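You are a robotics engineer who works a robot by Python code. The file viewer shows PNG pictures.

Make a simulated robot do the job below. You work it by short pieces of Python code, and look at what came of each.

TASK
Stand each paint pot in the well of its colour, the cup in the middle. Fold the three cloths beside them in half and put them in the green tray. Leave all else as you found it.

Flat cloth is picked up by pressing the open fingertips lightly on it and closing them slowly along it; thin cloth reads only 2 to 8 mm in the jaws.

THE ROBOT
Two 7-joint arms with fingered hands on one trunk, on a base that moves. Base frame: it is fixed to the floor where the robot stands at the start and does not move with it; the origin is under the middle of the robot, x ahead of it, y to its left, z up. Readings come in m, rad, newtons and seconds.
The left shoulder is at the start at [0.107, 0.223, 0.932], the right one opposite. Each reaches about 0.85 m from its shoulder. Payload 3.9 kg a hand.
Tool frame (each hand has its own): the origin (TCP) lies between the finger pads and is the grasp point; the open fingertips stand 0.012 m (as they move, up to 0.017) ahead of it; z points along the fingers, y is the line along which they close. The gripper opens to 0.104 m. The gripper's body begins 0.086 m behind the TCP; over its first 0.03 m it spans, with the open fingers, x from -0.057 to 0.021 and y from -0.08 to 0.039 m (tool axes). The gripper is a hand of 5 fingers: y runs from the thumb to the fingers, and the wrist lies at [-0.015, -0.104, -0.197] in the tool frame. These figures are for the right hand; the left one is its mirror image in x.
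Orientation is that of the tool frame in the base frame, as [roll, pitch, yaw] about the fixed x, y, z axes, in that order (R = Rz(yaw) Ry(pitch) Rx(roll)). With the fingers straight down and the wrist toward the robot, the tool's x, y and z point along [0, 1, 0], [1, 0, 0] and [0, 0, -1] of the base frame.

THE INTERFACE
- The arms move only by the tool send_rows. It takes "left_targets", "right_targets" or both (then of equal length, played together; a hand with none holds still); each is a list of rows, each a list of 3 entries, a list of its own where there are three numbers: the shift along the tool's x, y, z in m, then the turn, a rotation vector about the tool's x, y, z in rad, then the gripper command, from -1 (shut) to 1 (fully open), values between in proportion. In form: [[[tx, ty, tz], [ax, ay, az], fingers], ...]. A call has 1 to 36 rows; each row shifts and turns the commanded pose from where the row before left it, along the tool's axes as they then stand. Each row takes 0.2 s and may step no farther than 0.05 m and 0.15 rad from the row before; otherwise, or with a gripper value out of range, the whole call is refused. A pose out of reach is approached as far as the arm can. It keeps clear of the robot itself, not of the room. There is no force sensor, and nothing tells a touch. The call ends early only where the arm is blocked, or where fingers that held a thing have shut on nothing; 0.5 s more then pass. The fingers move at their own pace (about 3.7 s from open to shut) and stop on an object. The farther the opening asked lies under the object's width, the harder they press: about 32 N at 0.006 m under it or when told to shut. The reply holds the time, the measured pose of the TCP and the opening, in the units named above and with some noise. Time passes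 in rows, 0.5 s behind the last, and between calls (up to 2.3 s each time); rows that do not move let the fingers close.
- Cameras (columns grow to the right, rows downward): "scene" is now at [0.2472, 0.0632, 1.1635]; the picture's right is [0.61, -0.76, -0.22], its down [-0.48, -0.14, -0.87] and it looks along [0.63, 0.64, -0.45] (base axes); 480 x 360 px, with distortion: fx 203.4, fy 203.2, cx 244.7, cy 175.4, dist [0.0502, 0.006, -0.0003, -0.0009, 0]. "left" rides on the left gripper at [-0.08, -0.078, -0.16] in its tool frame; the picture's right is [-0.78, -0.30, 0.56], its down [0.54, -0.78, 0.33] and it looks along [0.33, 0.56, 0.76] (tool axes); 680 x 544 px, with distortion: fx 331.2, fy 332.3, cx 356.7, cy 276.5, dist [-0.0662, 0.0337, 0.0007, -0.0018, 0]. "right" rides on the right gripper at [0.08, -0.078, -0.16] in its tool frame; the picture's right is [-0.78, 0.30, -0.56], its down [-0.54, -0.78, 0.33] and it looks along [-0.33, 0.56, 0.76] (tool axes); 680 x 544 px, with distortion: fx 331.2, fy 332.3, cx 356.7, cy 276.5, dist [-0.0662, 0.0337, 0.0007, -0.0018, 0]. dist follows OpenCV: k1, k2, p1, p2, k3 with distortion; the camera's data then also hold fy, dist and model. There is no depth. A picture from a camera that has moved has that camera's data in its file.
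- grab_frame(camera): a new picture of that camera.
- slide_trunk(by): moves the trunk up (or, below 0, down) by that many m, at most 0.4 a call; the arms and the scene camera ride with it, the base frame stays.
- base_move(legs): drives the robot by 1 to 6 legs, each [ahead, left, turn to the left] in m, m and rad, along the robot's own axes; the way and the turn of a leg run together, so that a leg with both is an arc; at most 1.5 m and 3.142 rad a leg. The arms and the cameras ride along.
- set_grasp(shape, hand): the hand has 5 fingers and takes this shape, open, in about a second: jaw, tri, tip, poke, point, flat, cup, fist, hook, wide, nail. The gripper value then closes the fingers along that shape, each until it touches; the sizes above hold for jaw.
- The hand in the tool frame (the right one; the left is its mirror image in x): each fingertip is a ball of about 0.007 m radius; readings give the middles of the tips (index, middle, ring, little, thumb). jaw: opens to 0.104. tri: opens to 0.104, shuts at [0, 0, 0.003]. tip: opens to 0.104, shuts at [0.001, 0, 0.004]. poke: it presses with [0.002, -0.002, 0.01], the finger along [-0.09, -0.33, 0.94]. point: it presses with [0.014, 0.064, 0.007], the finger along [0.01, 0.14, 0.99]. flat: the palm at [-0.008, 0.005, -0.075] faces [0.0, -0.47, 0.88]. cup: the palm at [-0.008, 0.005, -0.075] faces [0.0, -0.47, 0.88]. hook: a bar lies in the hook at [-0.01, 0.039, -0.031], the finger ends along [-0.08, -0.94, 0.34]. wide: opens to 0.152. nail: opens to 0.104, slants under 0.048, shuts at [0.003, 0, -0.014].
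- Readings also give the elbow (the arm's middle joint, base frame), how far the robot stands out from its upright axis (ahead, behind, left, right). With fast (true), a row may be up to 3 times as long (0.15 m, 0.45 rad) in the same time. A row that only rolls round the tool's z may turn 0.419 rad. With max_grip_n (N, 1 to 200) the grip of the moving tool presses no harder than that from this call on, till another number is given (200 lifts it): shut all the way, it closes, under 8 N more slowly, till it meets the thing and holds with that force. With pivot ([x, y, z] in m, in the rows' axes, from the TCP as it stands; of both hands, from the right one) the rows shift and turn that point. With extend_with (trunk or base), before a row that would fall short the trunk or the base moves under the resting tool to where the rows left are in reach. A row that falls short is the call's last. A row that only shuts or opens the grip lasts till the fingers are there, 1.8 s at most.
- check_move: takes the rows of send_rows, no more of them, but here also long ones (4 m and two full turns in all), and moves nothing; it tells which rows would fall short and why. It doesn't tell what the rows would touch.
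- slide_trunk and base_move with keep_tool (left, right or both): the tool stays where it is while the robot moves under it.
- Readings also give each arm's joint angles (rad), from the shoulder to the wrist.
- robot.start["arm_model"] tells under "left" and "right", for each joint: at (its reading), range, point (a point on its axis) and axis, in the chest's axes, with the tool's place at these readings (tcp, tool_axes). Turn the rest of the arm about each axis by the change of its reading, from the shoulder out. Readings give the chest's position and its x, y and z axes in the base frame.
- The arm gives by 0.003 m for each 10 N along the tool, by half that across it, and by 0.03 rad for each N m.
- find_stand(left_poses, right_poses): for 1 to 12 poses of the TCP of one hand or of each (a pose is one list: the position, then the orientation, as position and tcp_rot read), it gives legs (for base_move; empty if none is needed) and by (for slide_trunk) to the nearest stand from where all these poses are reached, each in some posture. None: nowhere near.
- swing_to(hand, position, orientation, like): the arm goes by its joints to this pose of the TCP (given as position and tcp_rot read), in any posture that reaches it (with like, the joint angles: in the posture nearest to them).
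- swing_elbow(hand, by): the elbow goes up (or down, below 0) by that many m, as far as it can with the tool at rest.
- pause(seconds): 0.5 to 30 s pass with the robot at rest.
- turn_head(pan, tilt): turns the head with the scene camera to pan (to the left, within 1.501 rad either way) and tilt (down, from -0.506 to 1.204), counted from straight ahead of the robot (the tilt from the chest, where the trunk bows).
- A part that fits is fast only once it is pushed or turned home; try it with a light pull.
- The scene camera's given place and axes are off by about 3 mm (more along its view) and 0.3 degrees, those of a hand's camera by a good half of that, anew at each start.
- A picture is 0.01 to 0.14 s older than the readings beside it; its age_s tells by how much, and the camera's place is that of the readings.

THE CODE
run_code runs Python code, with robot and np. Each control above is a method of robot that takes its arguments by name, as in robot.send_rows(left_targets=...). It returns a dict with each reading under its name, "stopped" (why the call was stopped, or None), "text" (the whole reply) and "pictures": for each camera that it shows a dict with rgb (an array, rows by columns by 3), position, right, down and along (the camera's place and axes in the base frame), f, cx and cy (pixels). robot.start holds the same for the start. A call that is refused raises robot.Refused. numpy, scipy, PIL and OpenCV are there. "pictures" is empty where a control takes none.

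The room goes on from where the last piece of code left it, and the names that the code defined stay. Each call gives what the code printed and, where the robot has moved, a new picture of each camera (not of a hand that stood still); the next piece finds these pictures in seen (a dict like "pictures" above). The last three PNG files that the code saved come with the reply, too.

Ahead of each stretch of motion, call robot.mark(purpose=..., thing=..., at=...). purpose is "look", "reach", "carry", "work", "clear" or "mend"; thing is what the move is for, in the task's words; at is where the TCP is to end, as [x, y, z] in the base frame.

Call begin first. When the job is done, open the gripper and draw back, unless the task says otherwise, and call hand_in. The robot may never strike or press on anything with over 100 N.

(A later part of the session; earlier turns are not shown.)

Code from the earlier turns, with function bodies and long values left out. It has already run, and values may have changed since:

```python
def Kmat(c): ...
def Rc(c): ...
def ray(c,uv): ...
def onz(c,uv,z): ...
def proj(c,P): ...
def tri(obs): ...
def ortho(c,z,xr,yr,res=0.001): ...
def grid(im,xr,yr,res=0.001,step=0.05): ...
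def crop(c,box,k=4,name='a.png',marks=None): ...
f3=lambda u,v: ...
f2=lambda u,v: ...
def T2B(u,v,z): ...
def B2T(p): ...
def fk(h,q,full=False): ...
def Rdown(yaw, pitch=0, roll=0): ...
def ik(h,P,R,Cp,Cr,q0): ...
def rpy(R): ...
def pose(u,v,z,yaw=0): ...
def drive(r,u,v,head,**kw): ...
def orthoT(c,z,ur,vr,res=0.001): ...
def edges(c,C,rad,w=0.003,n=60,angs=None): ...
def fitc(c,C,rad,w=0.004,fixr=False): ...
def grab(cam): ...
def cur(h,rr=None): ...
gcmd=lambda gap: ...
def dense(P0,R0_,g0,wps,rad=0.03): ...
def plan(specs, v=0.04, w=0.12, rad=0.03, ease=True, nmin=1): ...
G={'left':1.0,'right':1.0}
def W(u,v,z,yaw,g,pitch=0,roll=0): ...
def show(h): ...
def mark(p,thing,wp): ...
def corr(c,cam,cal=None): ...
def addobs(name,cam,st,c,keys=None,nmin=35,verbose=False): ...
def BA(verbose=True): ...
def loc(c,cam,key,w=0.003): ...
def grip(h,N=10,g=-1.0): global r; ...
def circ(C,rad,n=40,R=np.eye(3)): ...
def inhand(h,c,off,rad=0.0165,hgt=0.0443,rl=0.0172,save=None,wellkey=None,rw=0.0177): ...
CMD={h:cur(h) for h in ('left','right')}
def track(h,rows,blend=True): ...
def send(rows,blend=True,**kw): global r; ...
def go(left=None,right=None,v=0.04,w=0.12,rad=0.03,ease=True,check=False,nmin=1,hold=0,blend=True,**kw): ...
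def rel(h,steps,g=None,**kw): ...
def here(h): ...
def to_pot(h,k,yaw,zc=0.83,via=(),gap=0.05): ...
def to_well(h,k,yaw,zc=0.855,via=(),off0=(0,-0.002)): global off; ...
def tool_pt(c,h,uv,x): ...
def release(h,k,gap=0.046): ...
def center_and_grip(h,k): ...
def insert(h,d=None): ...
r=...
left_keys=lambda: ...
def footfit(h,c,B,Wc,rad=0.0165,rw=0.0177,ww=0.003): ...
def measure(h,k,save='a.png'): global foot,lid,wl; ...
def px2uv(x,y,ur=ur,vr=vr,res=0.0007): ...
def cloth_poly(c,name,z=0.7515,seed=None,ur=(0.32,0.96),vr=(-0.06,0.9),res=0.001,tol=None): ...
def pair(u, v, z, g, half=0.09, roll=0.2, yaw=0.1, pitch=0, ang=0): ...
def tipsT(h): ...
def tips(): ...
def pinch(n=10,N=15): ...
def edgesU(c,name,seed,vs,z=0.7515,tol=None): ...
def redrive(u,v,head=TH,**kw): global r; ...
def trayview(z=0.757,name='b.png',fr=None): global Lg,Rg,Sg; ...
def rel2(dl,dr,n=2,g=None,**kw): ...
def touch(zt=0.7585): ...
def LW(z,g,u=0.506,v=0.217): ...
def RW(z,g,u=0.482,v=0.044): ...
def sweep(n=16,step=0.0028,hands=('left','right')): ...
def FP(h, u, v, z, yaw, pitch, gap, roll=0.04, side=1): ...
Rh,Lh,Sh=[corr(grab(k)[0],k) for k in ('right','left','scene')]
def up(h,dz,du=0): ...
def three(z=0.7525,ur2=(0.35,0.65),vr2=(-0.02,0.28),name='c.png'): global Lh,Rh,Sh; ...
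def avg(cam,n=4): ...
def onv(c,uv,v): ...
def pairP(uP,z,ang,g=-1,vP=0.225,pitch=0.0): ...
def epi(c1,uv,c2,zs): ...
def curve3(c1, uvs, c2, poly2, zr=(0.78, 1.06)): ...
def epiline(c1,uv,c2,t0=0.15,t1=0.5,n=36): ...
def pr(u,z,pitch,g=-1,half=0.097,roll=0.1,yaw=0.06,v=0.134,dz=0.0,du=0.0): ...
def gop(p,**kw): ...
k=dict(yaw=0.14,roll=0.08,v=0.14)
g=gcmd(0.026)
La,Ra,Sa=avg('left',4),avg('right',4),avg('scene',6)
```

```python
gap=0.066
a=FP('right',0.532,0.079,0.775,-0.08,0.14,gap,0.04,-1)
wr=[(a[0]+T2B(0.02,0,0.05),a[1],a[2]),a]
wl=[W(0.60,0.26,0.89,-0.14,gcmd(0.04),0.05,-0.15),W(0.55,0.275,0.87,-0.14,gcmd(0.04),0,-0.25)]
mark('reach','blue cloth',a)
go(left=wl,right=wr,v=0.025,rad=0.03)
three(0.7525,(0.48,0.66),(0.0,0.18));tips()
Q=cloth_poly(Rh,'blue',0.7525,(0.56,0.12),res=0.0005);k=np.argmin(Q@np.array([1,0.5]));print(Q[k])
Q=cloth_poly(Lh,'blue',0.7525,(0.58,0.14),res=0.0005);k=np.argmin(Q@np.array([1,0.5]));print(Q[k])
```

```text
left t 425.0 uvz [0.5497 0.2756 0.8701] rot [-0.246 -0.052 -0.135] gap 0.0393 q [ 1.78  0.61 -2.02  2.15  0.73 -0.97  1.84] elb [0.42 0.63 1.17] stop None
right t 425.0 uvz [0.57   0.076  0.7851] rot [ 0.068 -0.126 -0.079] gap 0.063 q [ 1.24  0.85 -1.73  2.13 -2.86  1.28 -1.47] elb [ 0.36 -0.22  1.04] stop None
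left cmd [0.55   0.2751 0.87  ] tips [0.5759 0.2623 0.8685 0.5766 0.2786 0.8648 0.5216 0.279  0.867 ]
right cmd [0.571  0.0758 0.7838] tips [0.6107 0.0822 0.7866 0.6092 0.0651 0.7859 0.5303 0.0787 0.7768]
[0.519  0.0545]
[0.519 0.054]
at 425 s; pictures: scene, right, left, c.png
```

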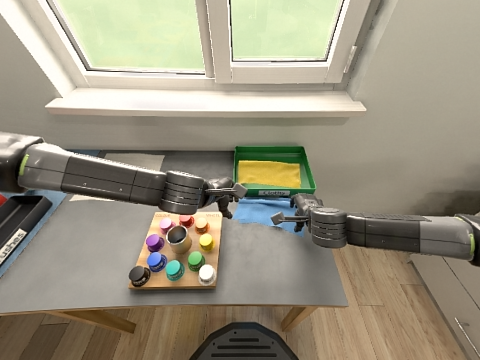

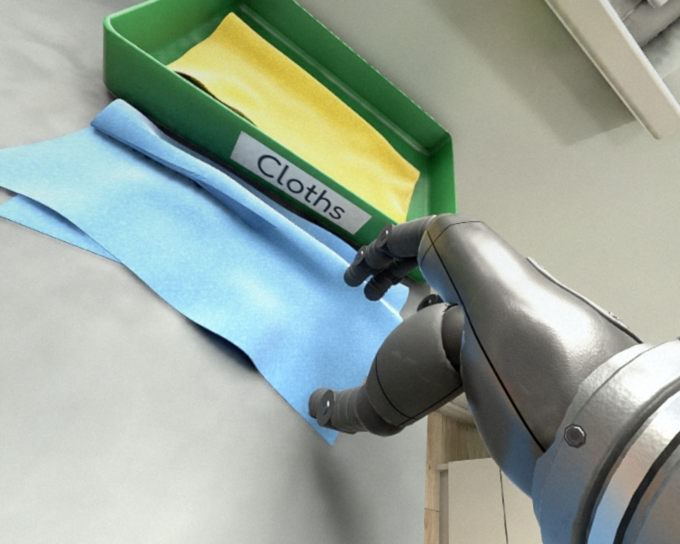

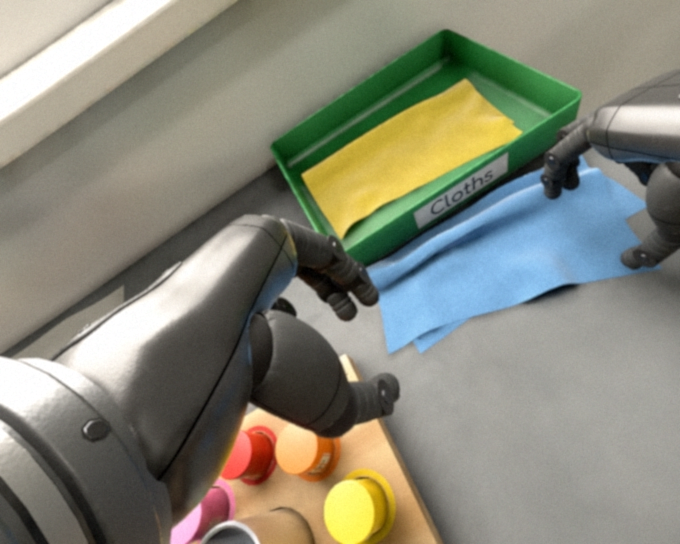

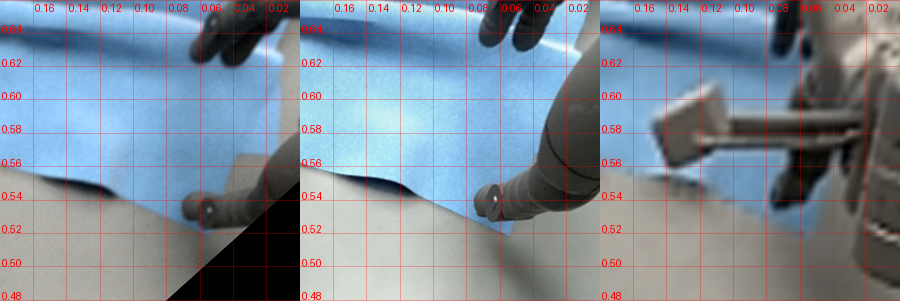

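```python
mark('work','blue cloth',CMD['right'][0]+T2B(0.034,-0.011,-0.02))
rel('right',[(0.005,-0.006,-0.010),(0.002,-0.002,-0.007),(0,0,-0.003),(0,0,0)]+[(0.0045,-0.0006,0)]*6)
tips();three(0.7525,(0.48,0.66),(0.0,0.18))
crop(Rh,(200,240,440,460),4,'b.png');crop(Lh,(520,150,680,310),6,'a.png')
```

```text
right t 427.5 uvz [0.6043 0.0641 0.7654] rot [ 0.068 -0.125 -0.077] gap 0.0415 q [ 1.6   0.72 -2.19  1.98 -2.82  1.06 -1.19] elb [ 0.4  -0.19  1.12] stop None
left cmd [0.55   0.2751 0.87  ] tips [0.5761 0.2623 0.8691 0.5768 0.2785 0.8654 0.5218 0.2789 0.8676]
right cmd [0.605  0.0642 0.7638] tips [0.6339 0.0718 0.766  0.6323 0.0535 0.7656 0.5792 0.0659 0.7598]
at 428 s; pictures: scene, right, c.png, b.png, a.png
```

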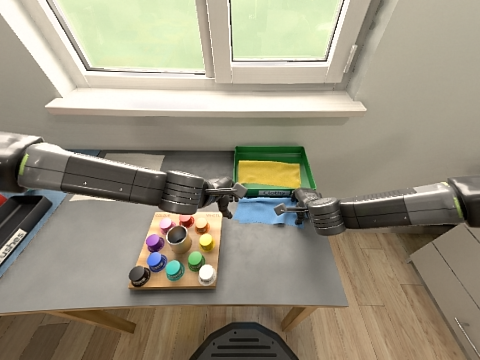

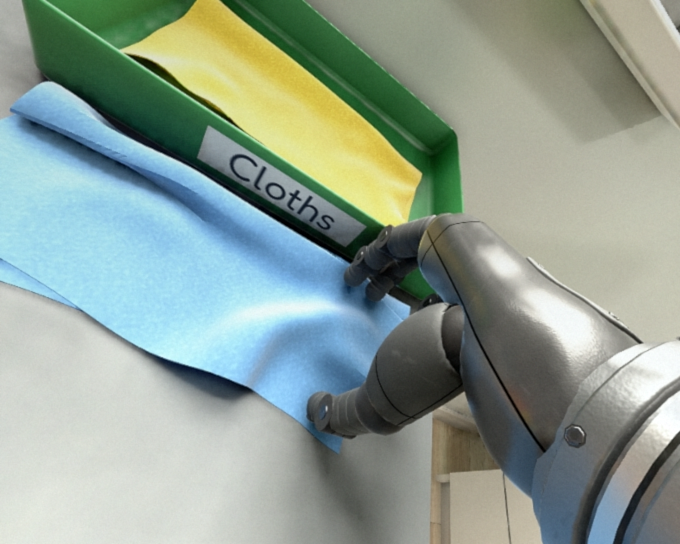

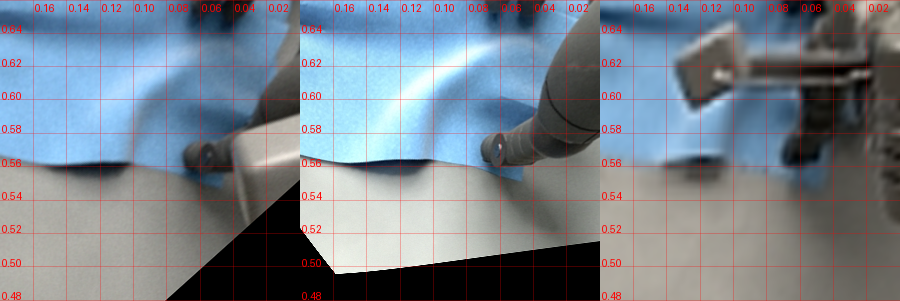

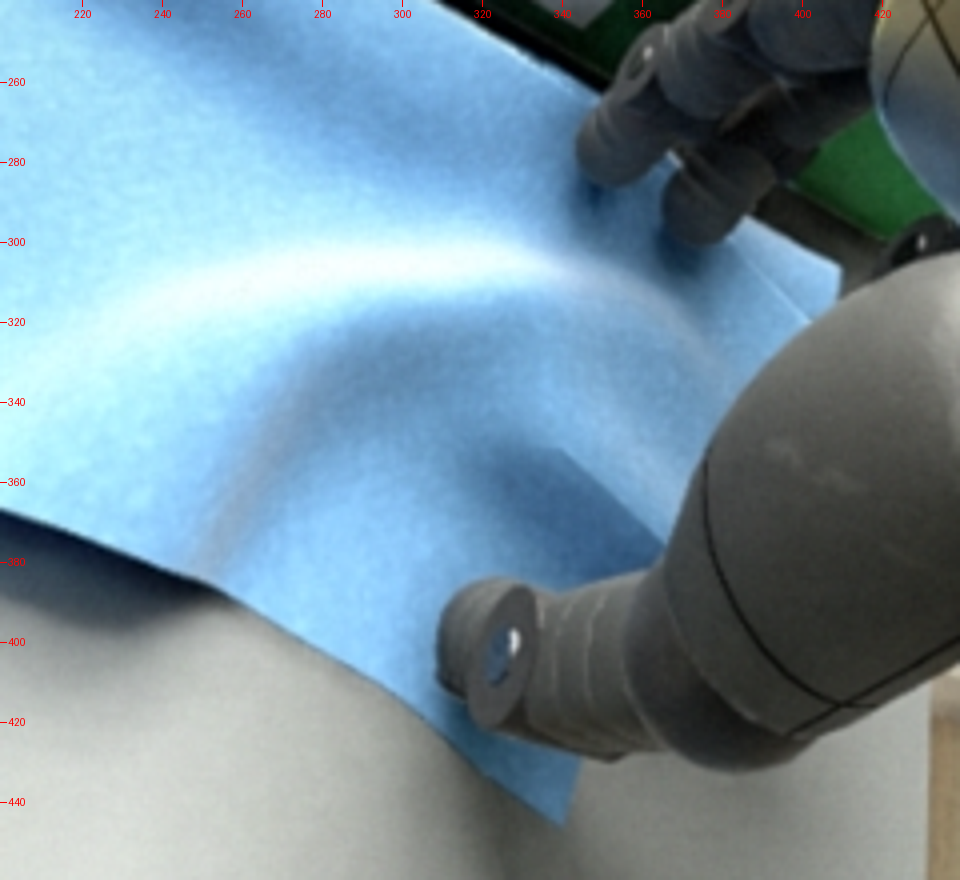

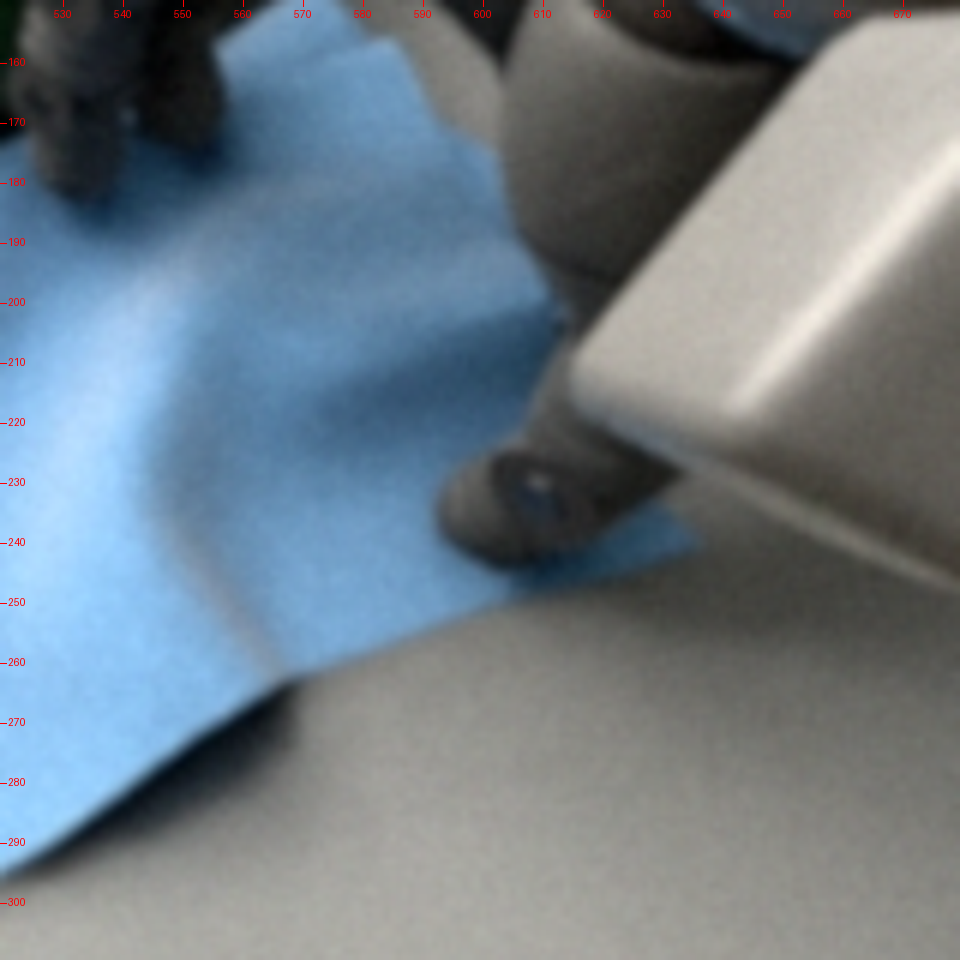

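```python
pic,r=grab('right');print(r['right_finger_gap'],tipsT('right'))
La,Ra,Sa=avg('left',4),avg('right',4),avg('scene',6)
crop(Ra,(60,270,360,460),4,'b.png');crop(La,(440,160,640,330),6,'a.png')
hemR=[(80,308),(110,331),(140,349),(170,359),(200,367),(230,377),(255,388),(280,403),(305,417)]
hemL=[(606,249),(585,257),(568,263),(552,273),(535,285),(520,296),(500,305),(470,317)]
print(curve3(Ra,hemR,La,hemL))
```

```text
Traceback (most recent call last):
  File "code135", line 1, in <module>
    pic,r=grab('right');print(r['right_finger_gap'],tipsT('right'))
                              ~^^^^^^^^^^^^^^^^^^^^
KeyError: 'right_finger_gap'
at 428 s; pictures: none, as the robot has not moved
```

```python
c_=robot.check_move(right_targets=[[[0,0,0],[0,0,0],G['right']]]);print(list(c_));print(c_['text'][:900])
if 'right_position' in c_: r=c_;print(r['right_finger_gap'],tipsT('right'))
La,Ra,Sa=avg('left',4),avg('right',4),avg('scene',6)
crop(Ra,(60,270,360,460),4,'b.png');crop(La,(440,160,640,330),6,'a.png')
```

```text
['stopped', 'text', 'every row is in reach', 'right fingertips at the last pose, as now bent (base frame)', 'pictures']
every row is in reach
right fingertips at the last pose, as now bent (base frame): [[0.616, 0.203, 0.766], [0.618, 0.185, 0.766], [0.567, 0.16, 0.817], [0.566, 0.148, 0.823], [0.536, 0.183, 0.756]]
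at 428 s; pictures: scene, b.png, a.png
```

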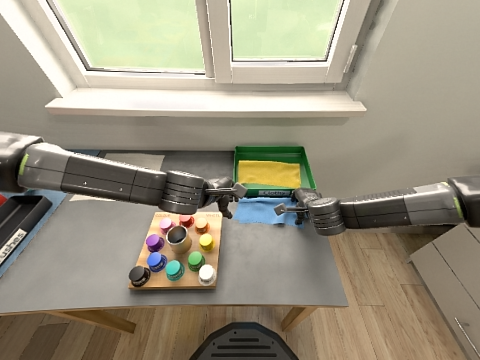

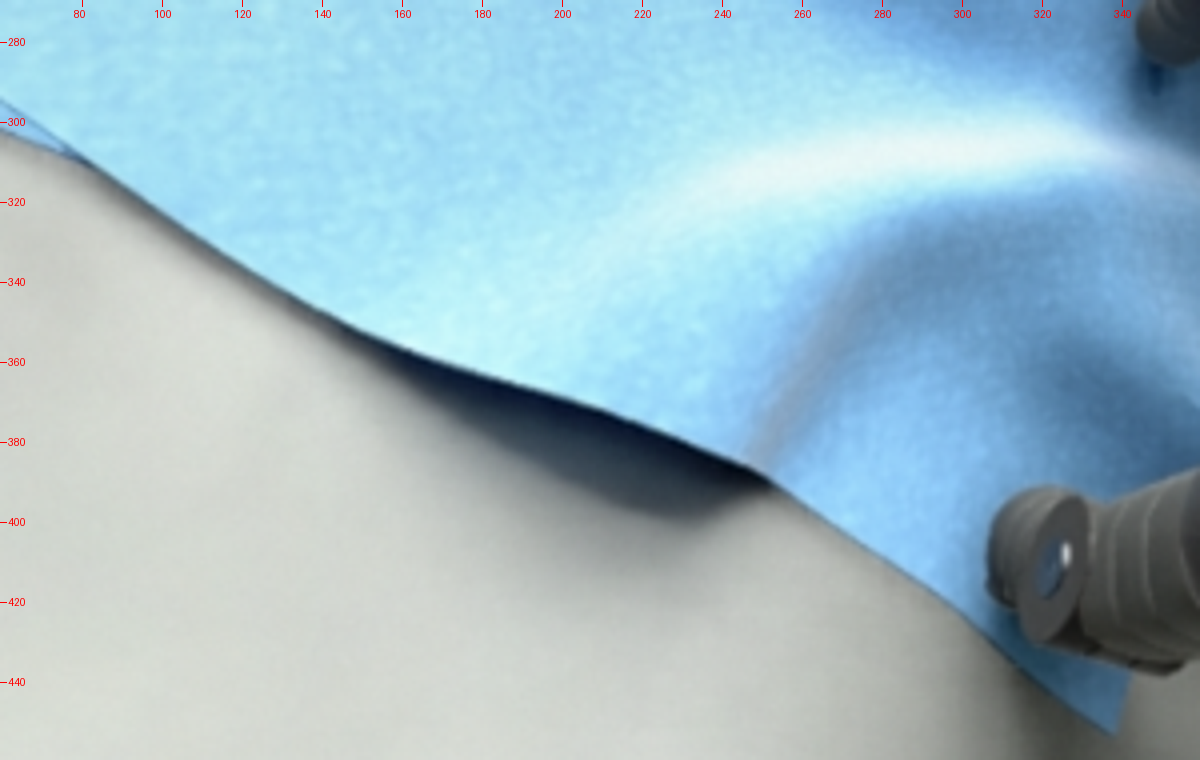

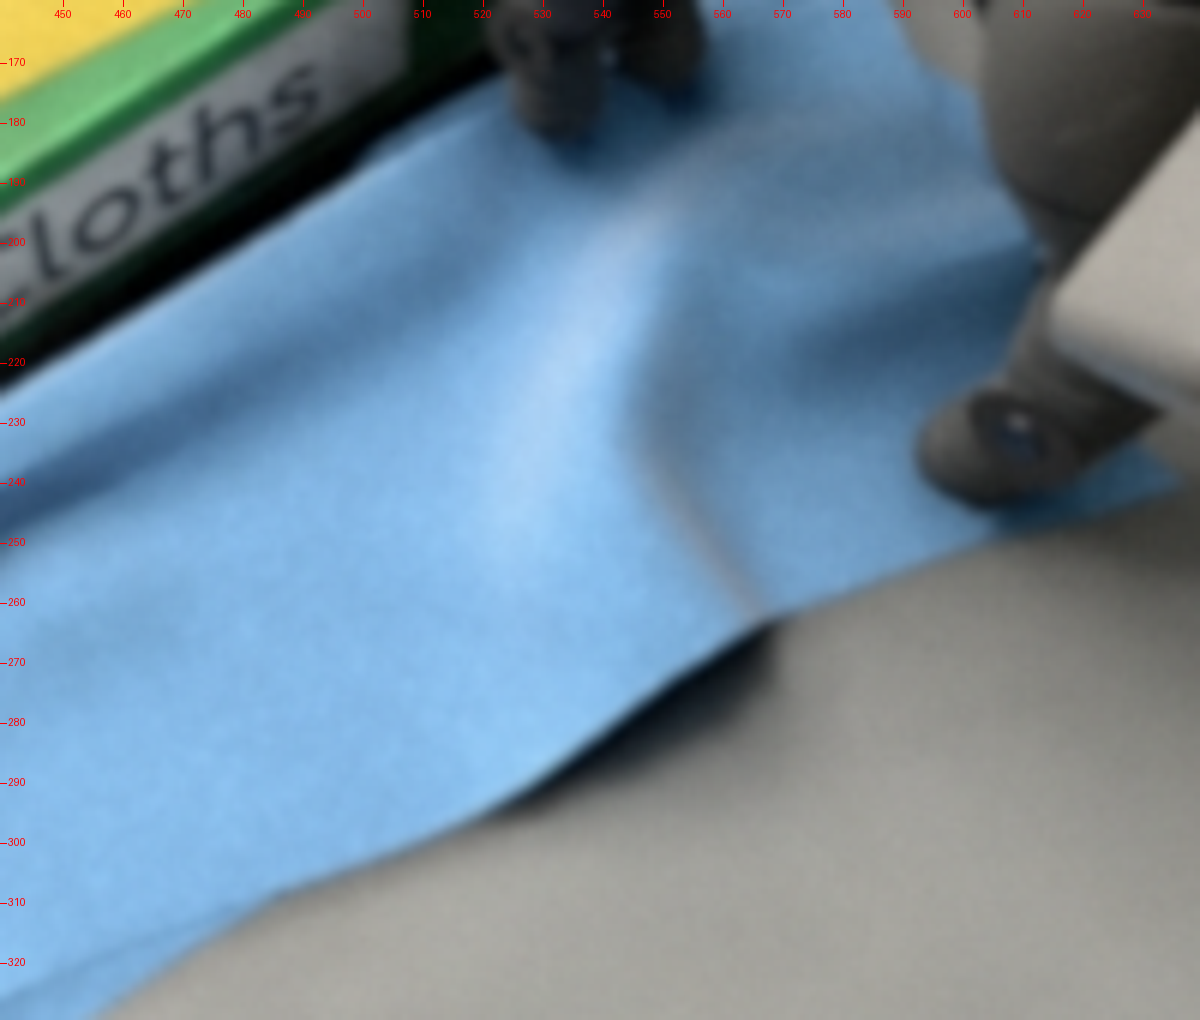

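```python
P,R=CMD['right']
rows=[[[float(a) for a in R.T@T2B(0.0025,0,0.0002)],[0,0,0],gcmd(0.066-0.007*(i+1))] for i in range(4)]
send({'right_targets':rows},False);tips()
three(0.7525,(0.52,0.70),(0.0,0.18))
crop(Rh,(140,220,440,460),4,'b.png');crop(Lh,(480,130,680,330),5,'a.png')
```

```text
right t 429.5 uvz [0.6127 0.0644 0.7671] rot [ 0.066 -0.116 -0.075] gap 0.0685 q [ 1.61  0.72 -2.19  1.95 -2.79  1.04 -1.21] elb [ 0.4  -0.19  1.12] stop None
left cmd [0.55   0.2751 0.87  ] tips [0.5759 0.2624 0.869  0.5766 0.2787 0.8653 0.5216 0.2791 0.8675]
right cmd [0.615  0.0642 0.7646] tips [0.6534 0.0708 0.7687 0.6518 0.0524 0.7678 0.5674 0.0682 0.7593]
at 430 s; pictures: scene, right, c.png, b.png, a.png
```

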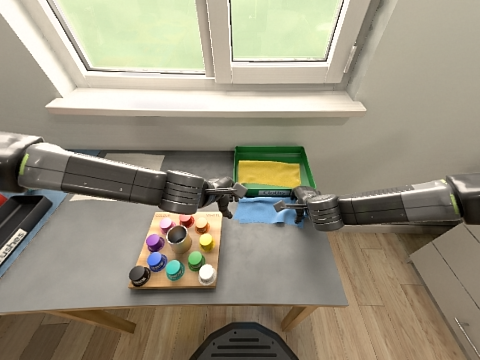

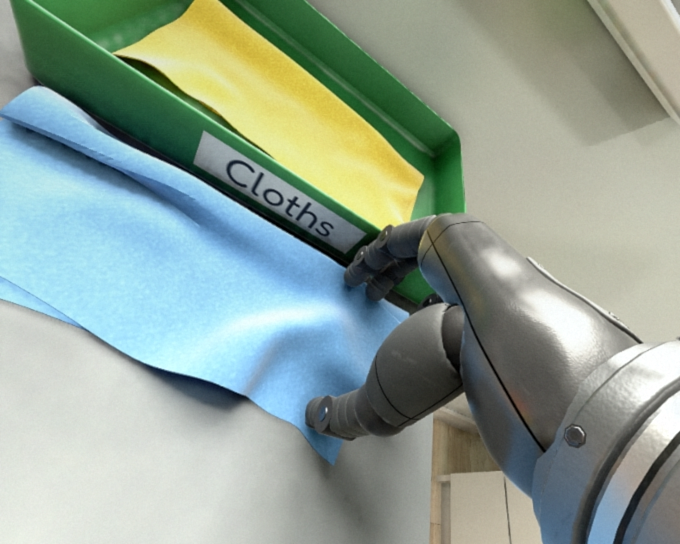

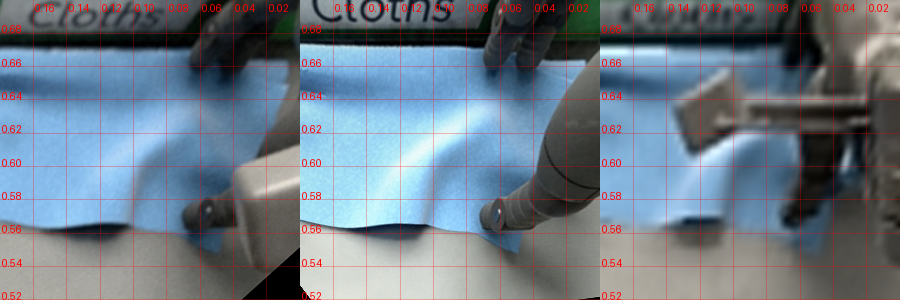

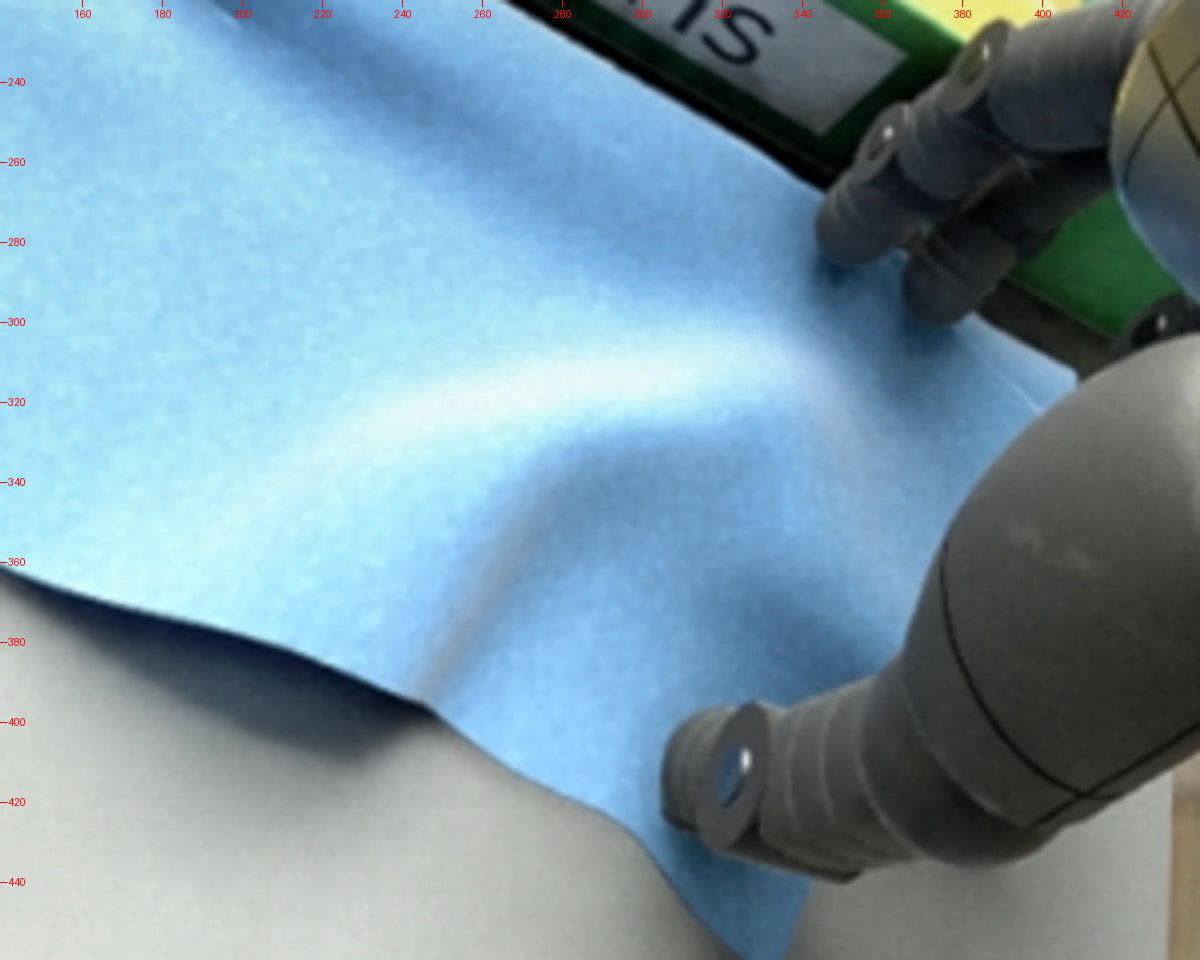

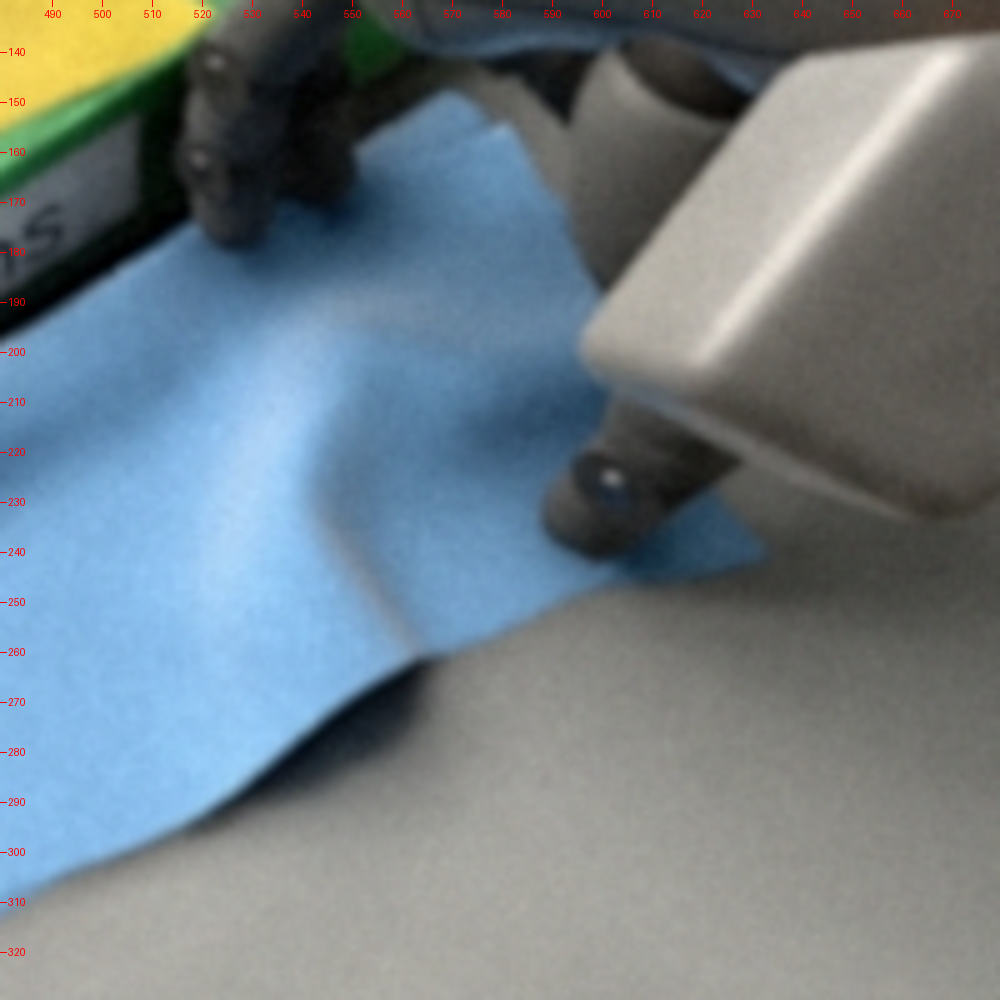

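```python
rel('right',[(-0.002,0,0.0012),(0,0,0.0005),(0,0,0),(0,0,0),(0,0,0)]);tips()
three(0.7525,(0.52,0.70),(0.0,0.18))
crop(Rh,(140,220,440,460),4,'b.png');crop(Lh,(480,130,680,330),5,'a.png')
```

```text
right t 431.3 uvz [0.6123 0.0643 0.7674] rot [ 0.066 -0.124 -0.077] gap 0.0655 q [ 1.6   0.72 -2.19  1.96 -2.8   1.05 -1.2 ] elb [ 0.4  -0.19  1.12] stop None
left cmd [0.55   0.2751 0.87  ] tips [0.5762 0.2624 0.8689 0.5769 0.2786 0.8652 0.5219 0.279  0.8674]
right cmd [0.613  0.0642 0.7663] tips [0.653  0.0706 0.7693 0.6514 0.0522 0.7684 0.5721 0.0674 0.7589]
at 431 s; pictures: scene, right, c.png, b.png, a.png
```

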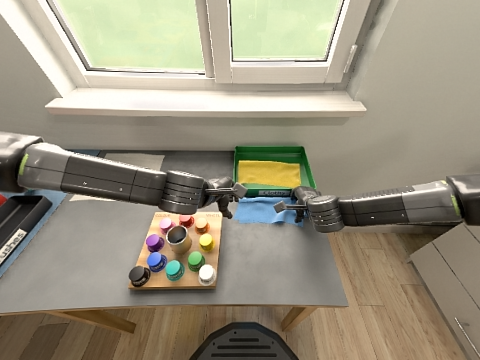

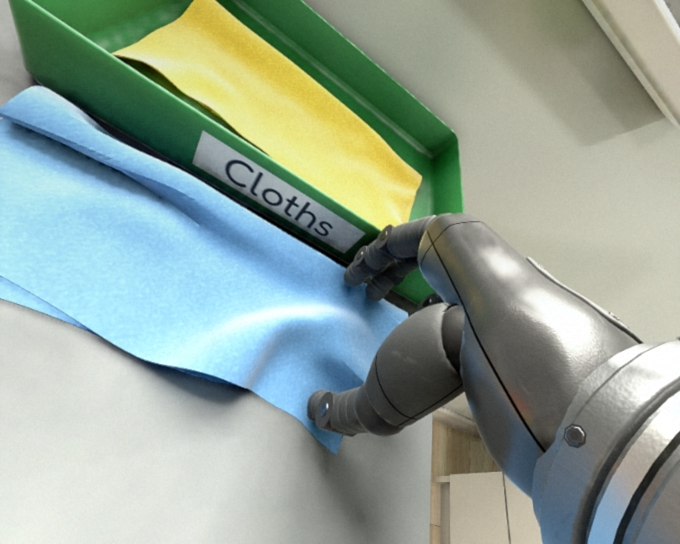

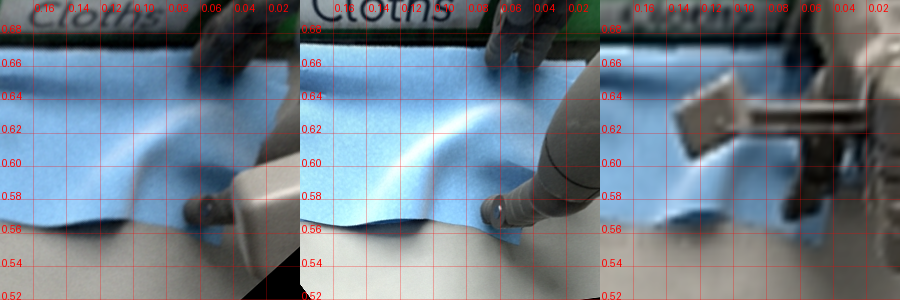

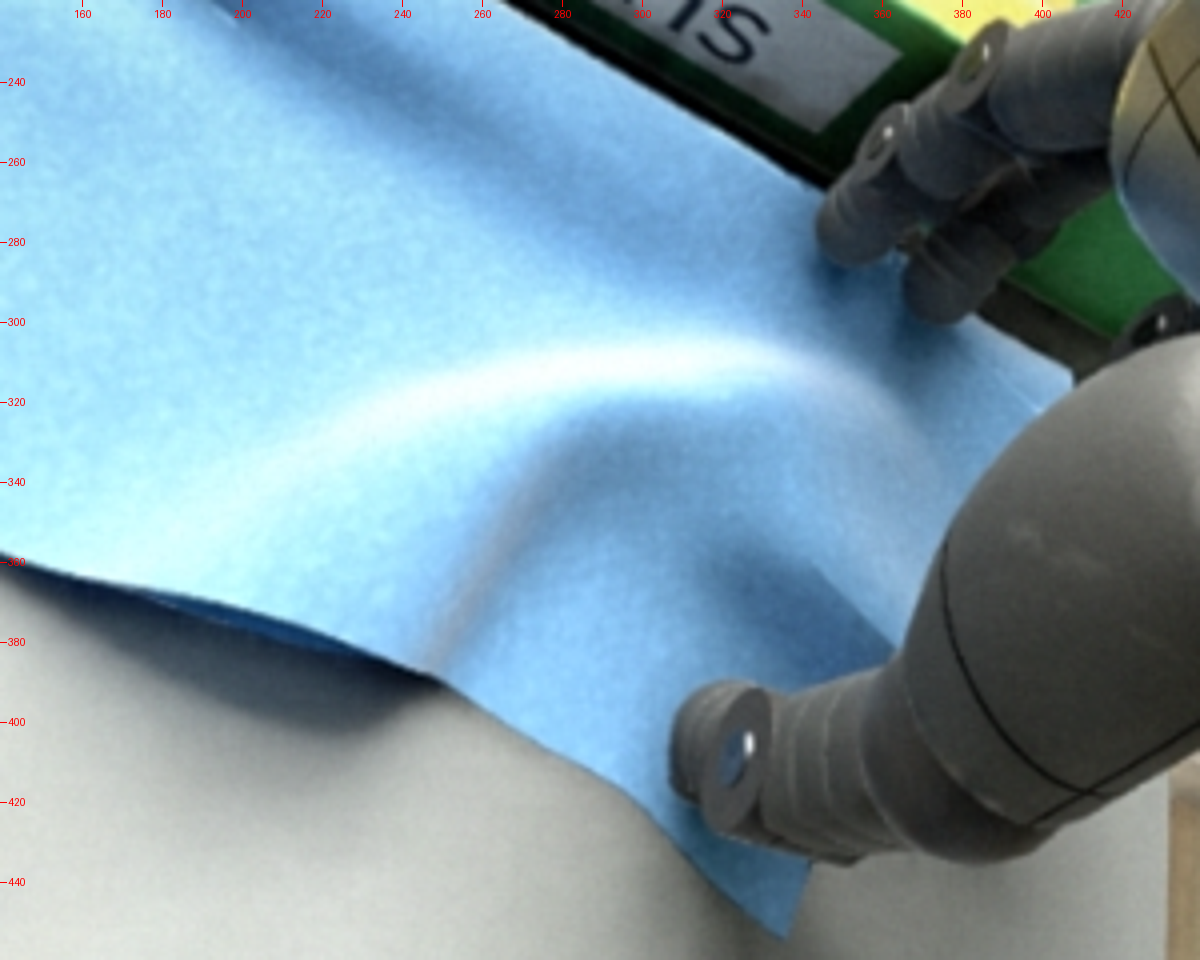

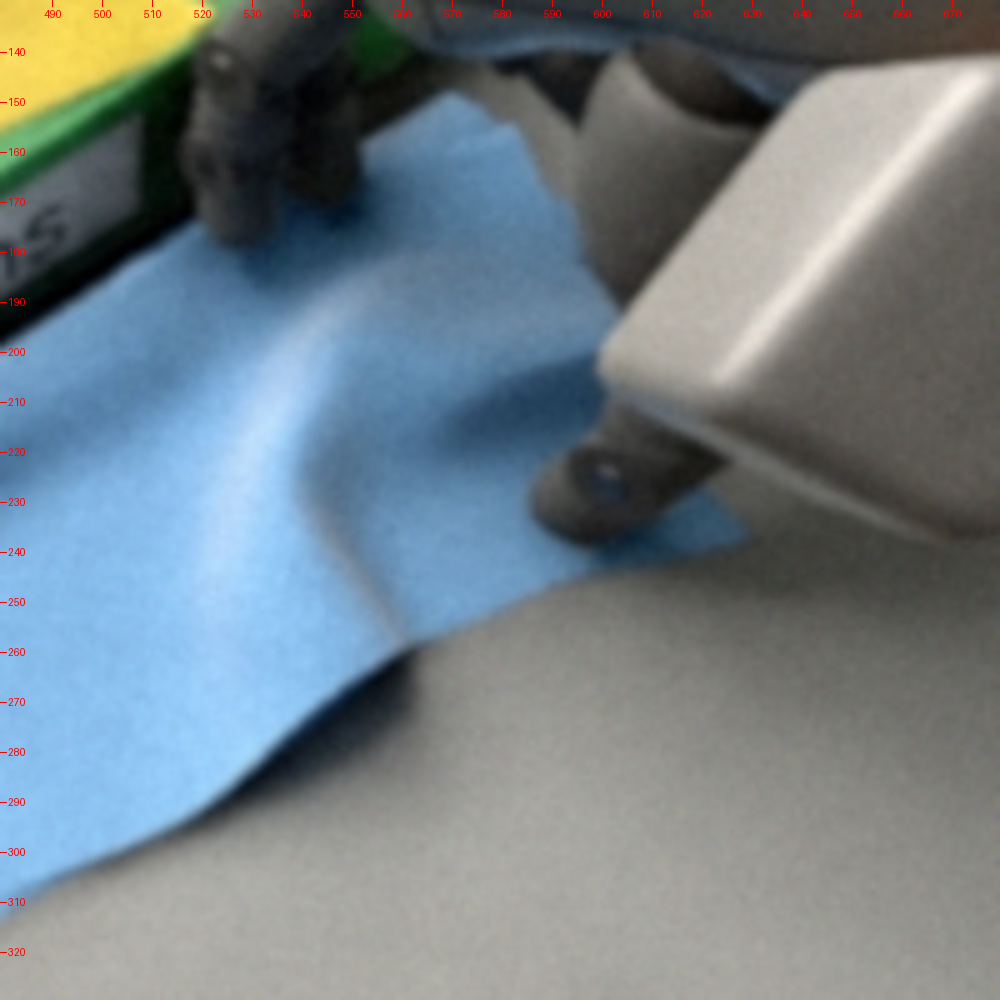

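```python
G['right']=gcmd(0.064)
mark('reach','blue cloth',T2B(0.60,0.09,0.80))
rel('right',[(0,0,0.002),(0,0,0.006)])
wr=[W(0.60,0.04,0.83,0.0,gcmd(0.05),0.05,0.2),W(0.55,-0.06,0.875,0.0,gcmd(0.04),0,1.1)]
wl=[W(0.565,0.24,0.865,-0.14,gcmd(0.042),0,-0.15),W(0.59,0.10,0.81,-0.1,gcmd(0.044),0,-0.03)]
print(go(left=wl,right=wr,v=0.025,rad=0.03,check=True))
# camera separation along the way
sp={h:dense(*CMD[h],G[h],wp,rad=0.03) for h,wp in (('left',wl),('right',wr))}
def camsep(sp):
    out=[]
    for t in np.linspace(0,1,11):
        c={}
        for h,d in sp.items():
            p_=np.array([np.interp(t*d[0][-1],d[0],d[1][:,k]) for k in range(3)]);R_=d[2](t*d[0][-1]).as_matrix()
            c[h]=(p_,p_+R_@np.array([0.08 if h=='right' else -0.08,-0.078,-0.16]))
        out.append((np.linalg.norm(c['left'][0]-c['right'][0]),np.linalg.norm(c['left'][1]-c['right'][1])))
    return np.round(np.array(out).T,3)
print(camsep(sp))
```

```text
right t 432.3 uvz [0.612  0.0646 0.7749] rot [ 0.068 -0.123 -0.078] gap 0.0655 q [ 1.62  0.72 -2.18  1.98 -2.78  1.05 -1.22] elb [ 0.4  -0.19  1.12] stop None
12 every row is in reach
left 
True
[[0.24  0.232 0.225 0.216 0.208 0.203 0.195 0.184 0.178 0.176 0.177]
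 [0.166 0.154 0.143 0.131 0.121 0.116 0.132 0.148 0.169 0.19  0.207]]
at 432 s; pictures: scene, right
```

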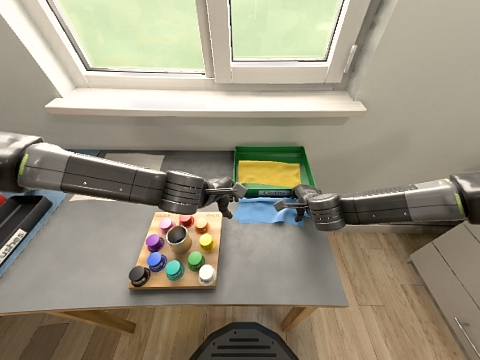

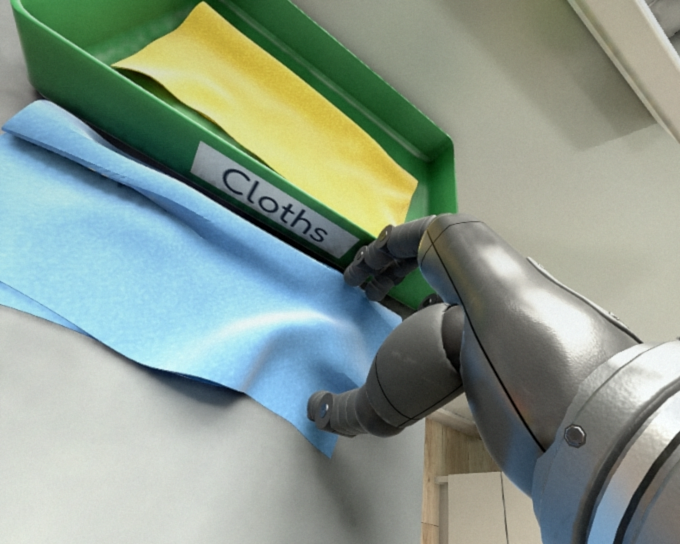

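```python
go(left=wl,right=wr,v=0.025,rad=0.03)
La,Ra,Sa=avg('left',4),avg('right',4),avg('scene',6)
crop(La,(330,220,560,450),5,'a.png');crop(Ra,(100,200,400,440),4,'b.png')
three(0.756,(0.52,0.70),(0.0,0.18))
```

```text
left t 438.2 uvz [0.5896 0.1003 0.8102] rot [-0.029 -0.007 -0.1  ] gap 0.0432 q [ 1.55 -0.06 -1.89  1.49  0.82 -1.24  1.72] elb [0.47 0.42 1.1 ] stop None
right t 438.2 uvz [ 0.5487 -0.06    0.8756] rot [1.091 0.185 0.115] gap 0.0408 q [-0.07  0.92  0.12  1.76 -1.19  0.89 -3.01] elb [ 0.14 -0.25  0.94] stop None
at 438 s; pictures: scene, right, left, a.png, b.png, c.png
```

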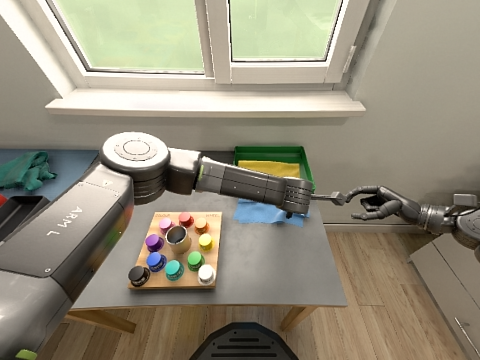

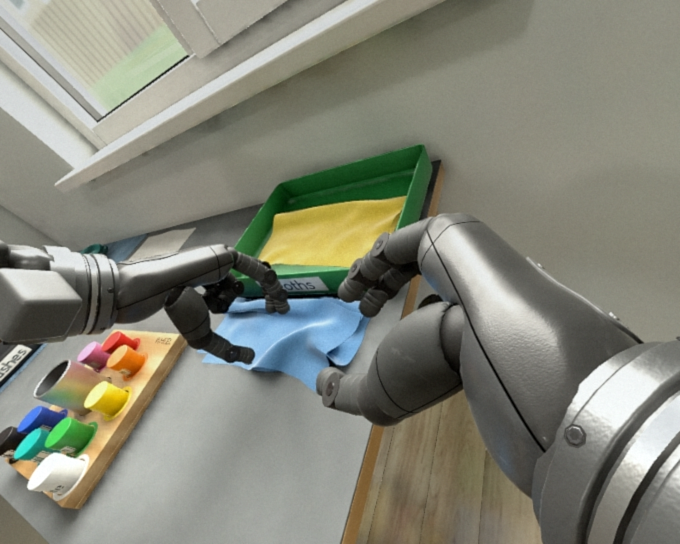

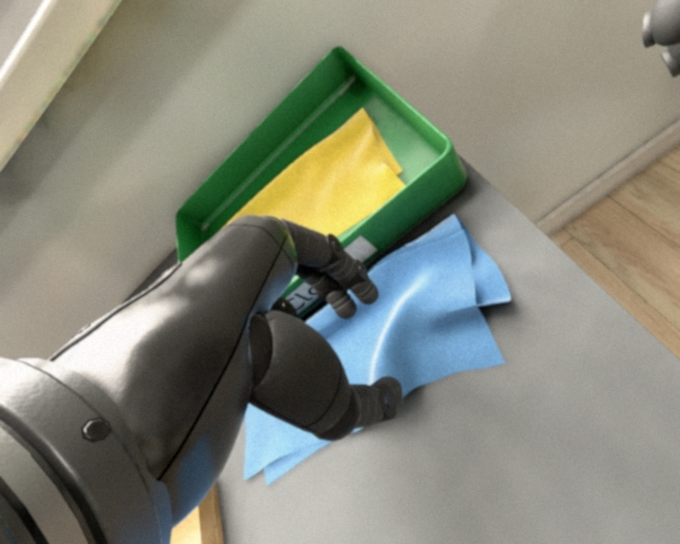

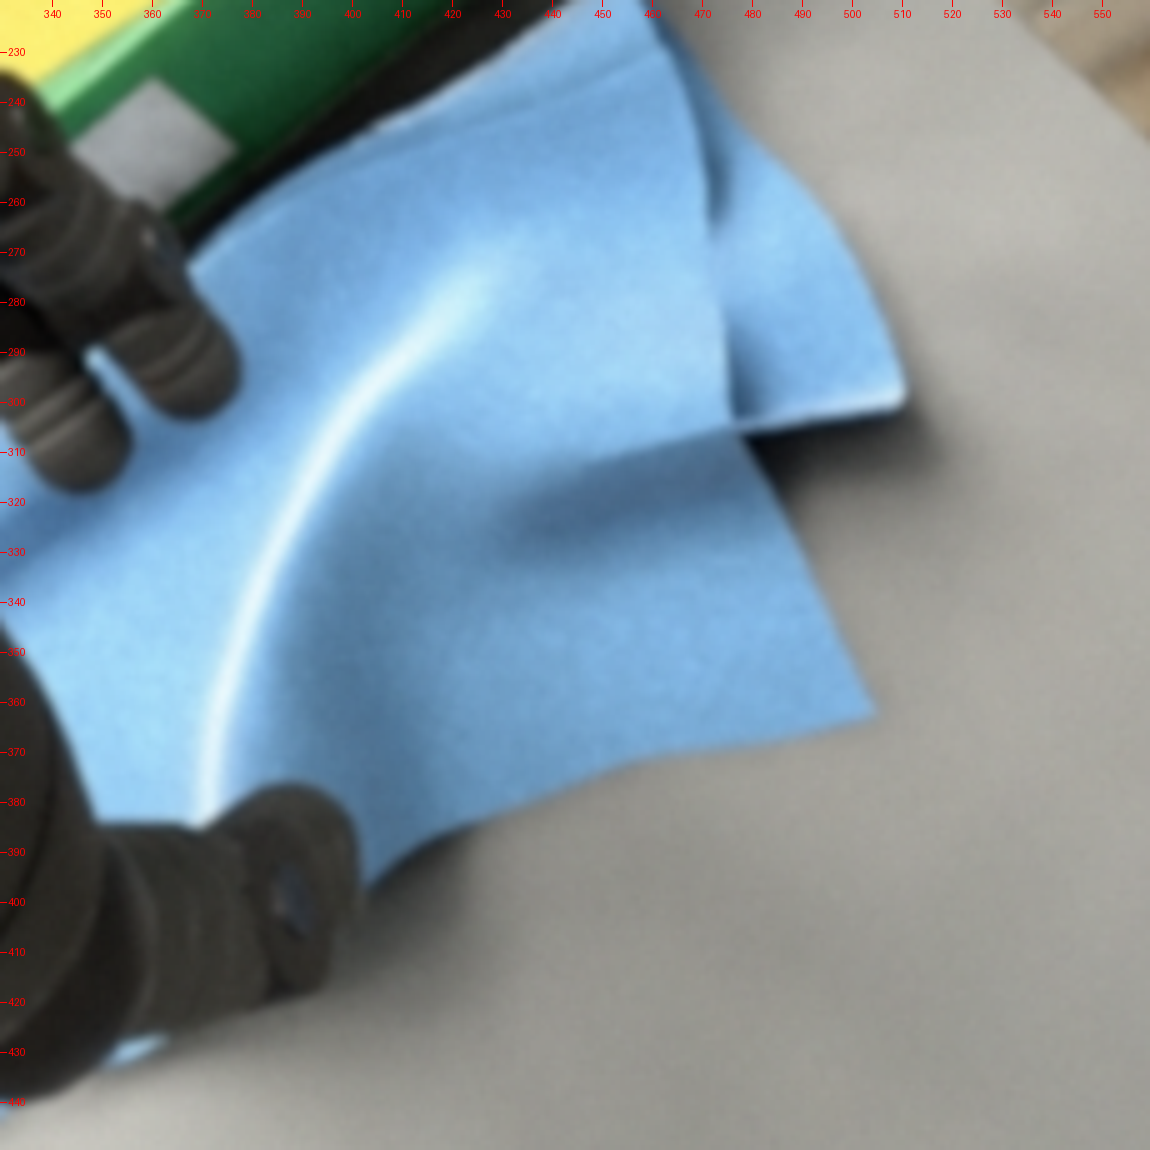

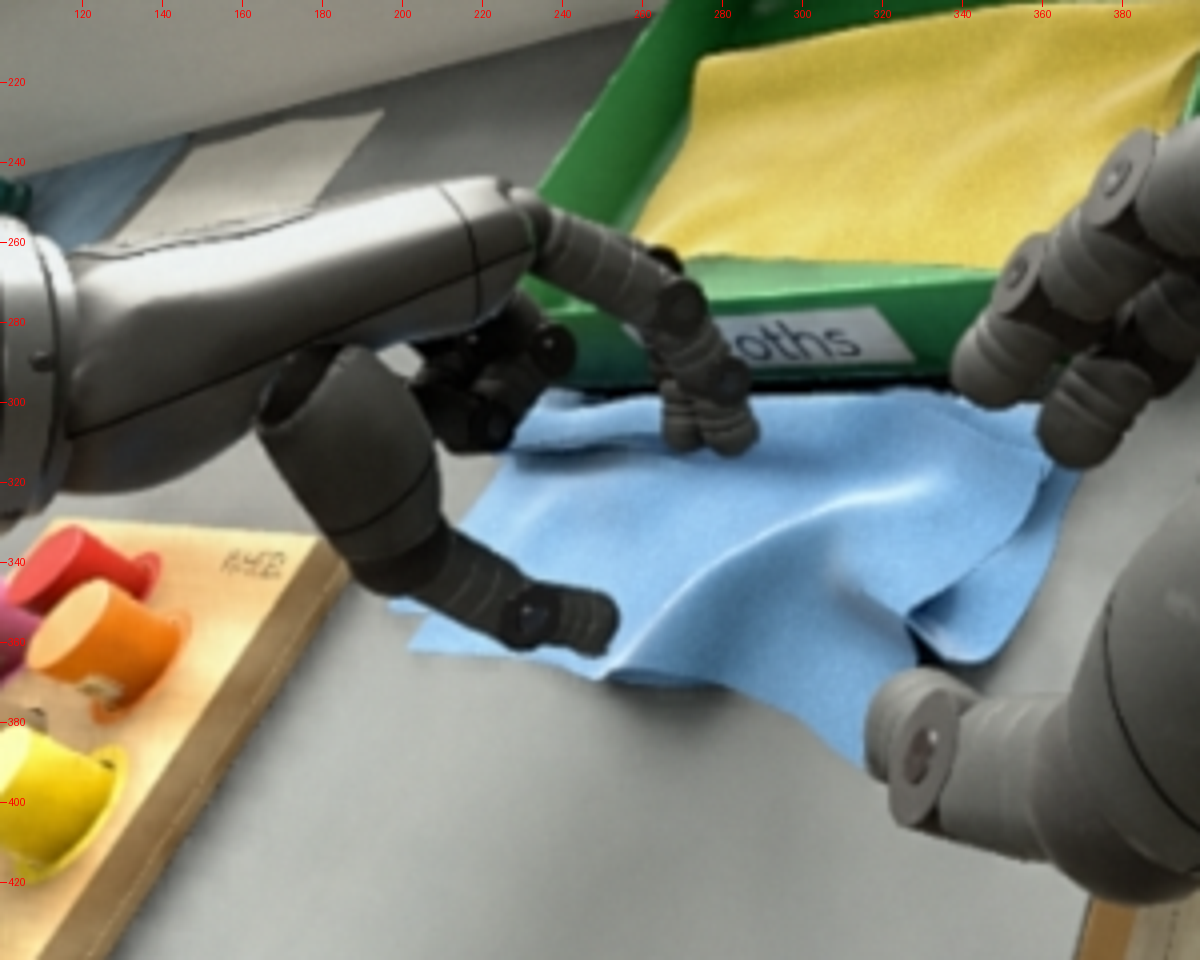

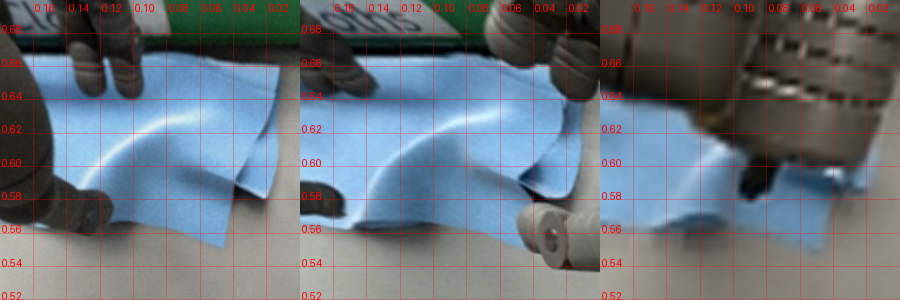

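```python
crop(La,(430,210,540,380),7,'a.png');crop(Ra,(290,290,390,400),10,'b.png');crop(Sa,(275,195,325,235),20,'c.png')
for o in ([(La,(511,300)),(Ra,(347,364))],[(La,(476,305.5)),(Ra,(326,353))],[(La,(459,216)),(Ra,(368,305))]):
    P,e=tri([(c,np.array(uv,float)) for c,uv in o]);print(B2T(P),e,proj(Sa,P))
print(curve3(La,[(511,300),(505,285),(497,265),(485,252),(475,242)],Ra,[(335,364),(345,365),(352,359),(360,345),(365,330),(369,318)]))
print(curve3(La,[(420,281),(400,300),(385,326),(375,355),(370,380)],Ra,[(330,321),(315,324),(295,331),(275,343),(260,358),(250,369)]))
```

```text
[0.5827 0.0205 0.754 ] [1.9, 1.2] [308.6242 218.155 ]
[0.5867 0.0397 0.7681] [0.9, 0.5] [303.4514 214.7772]
[0.6488 0.0118 0.7651] [0.4, 0.3] [307.807  199.9855]
[[0.5769 0.0215 0.7675 0.085 ]
 [0.5924 0.0175 0.7524 0.2112]
 [0.6067 0.0131 0.7535 0.126 ]
 [0.6201 0.0135 0.7529 0.1975]
 [0.6317 0.0141 0.752  0.0717]]
[[0.6256 0.0609 0.7649 0.0147]
 [0.6282 0.0826 0.7552 0.1127]
 [0.6148 0.1007 0.7614 0.045 ]
 [0.5996 0.1164 0.7638 0.0938]
 [0.5871 0.1286 0.7622 0.1606]]
at 438 s; pictures: a.png, b.png, c.png
```

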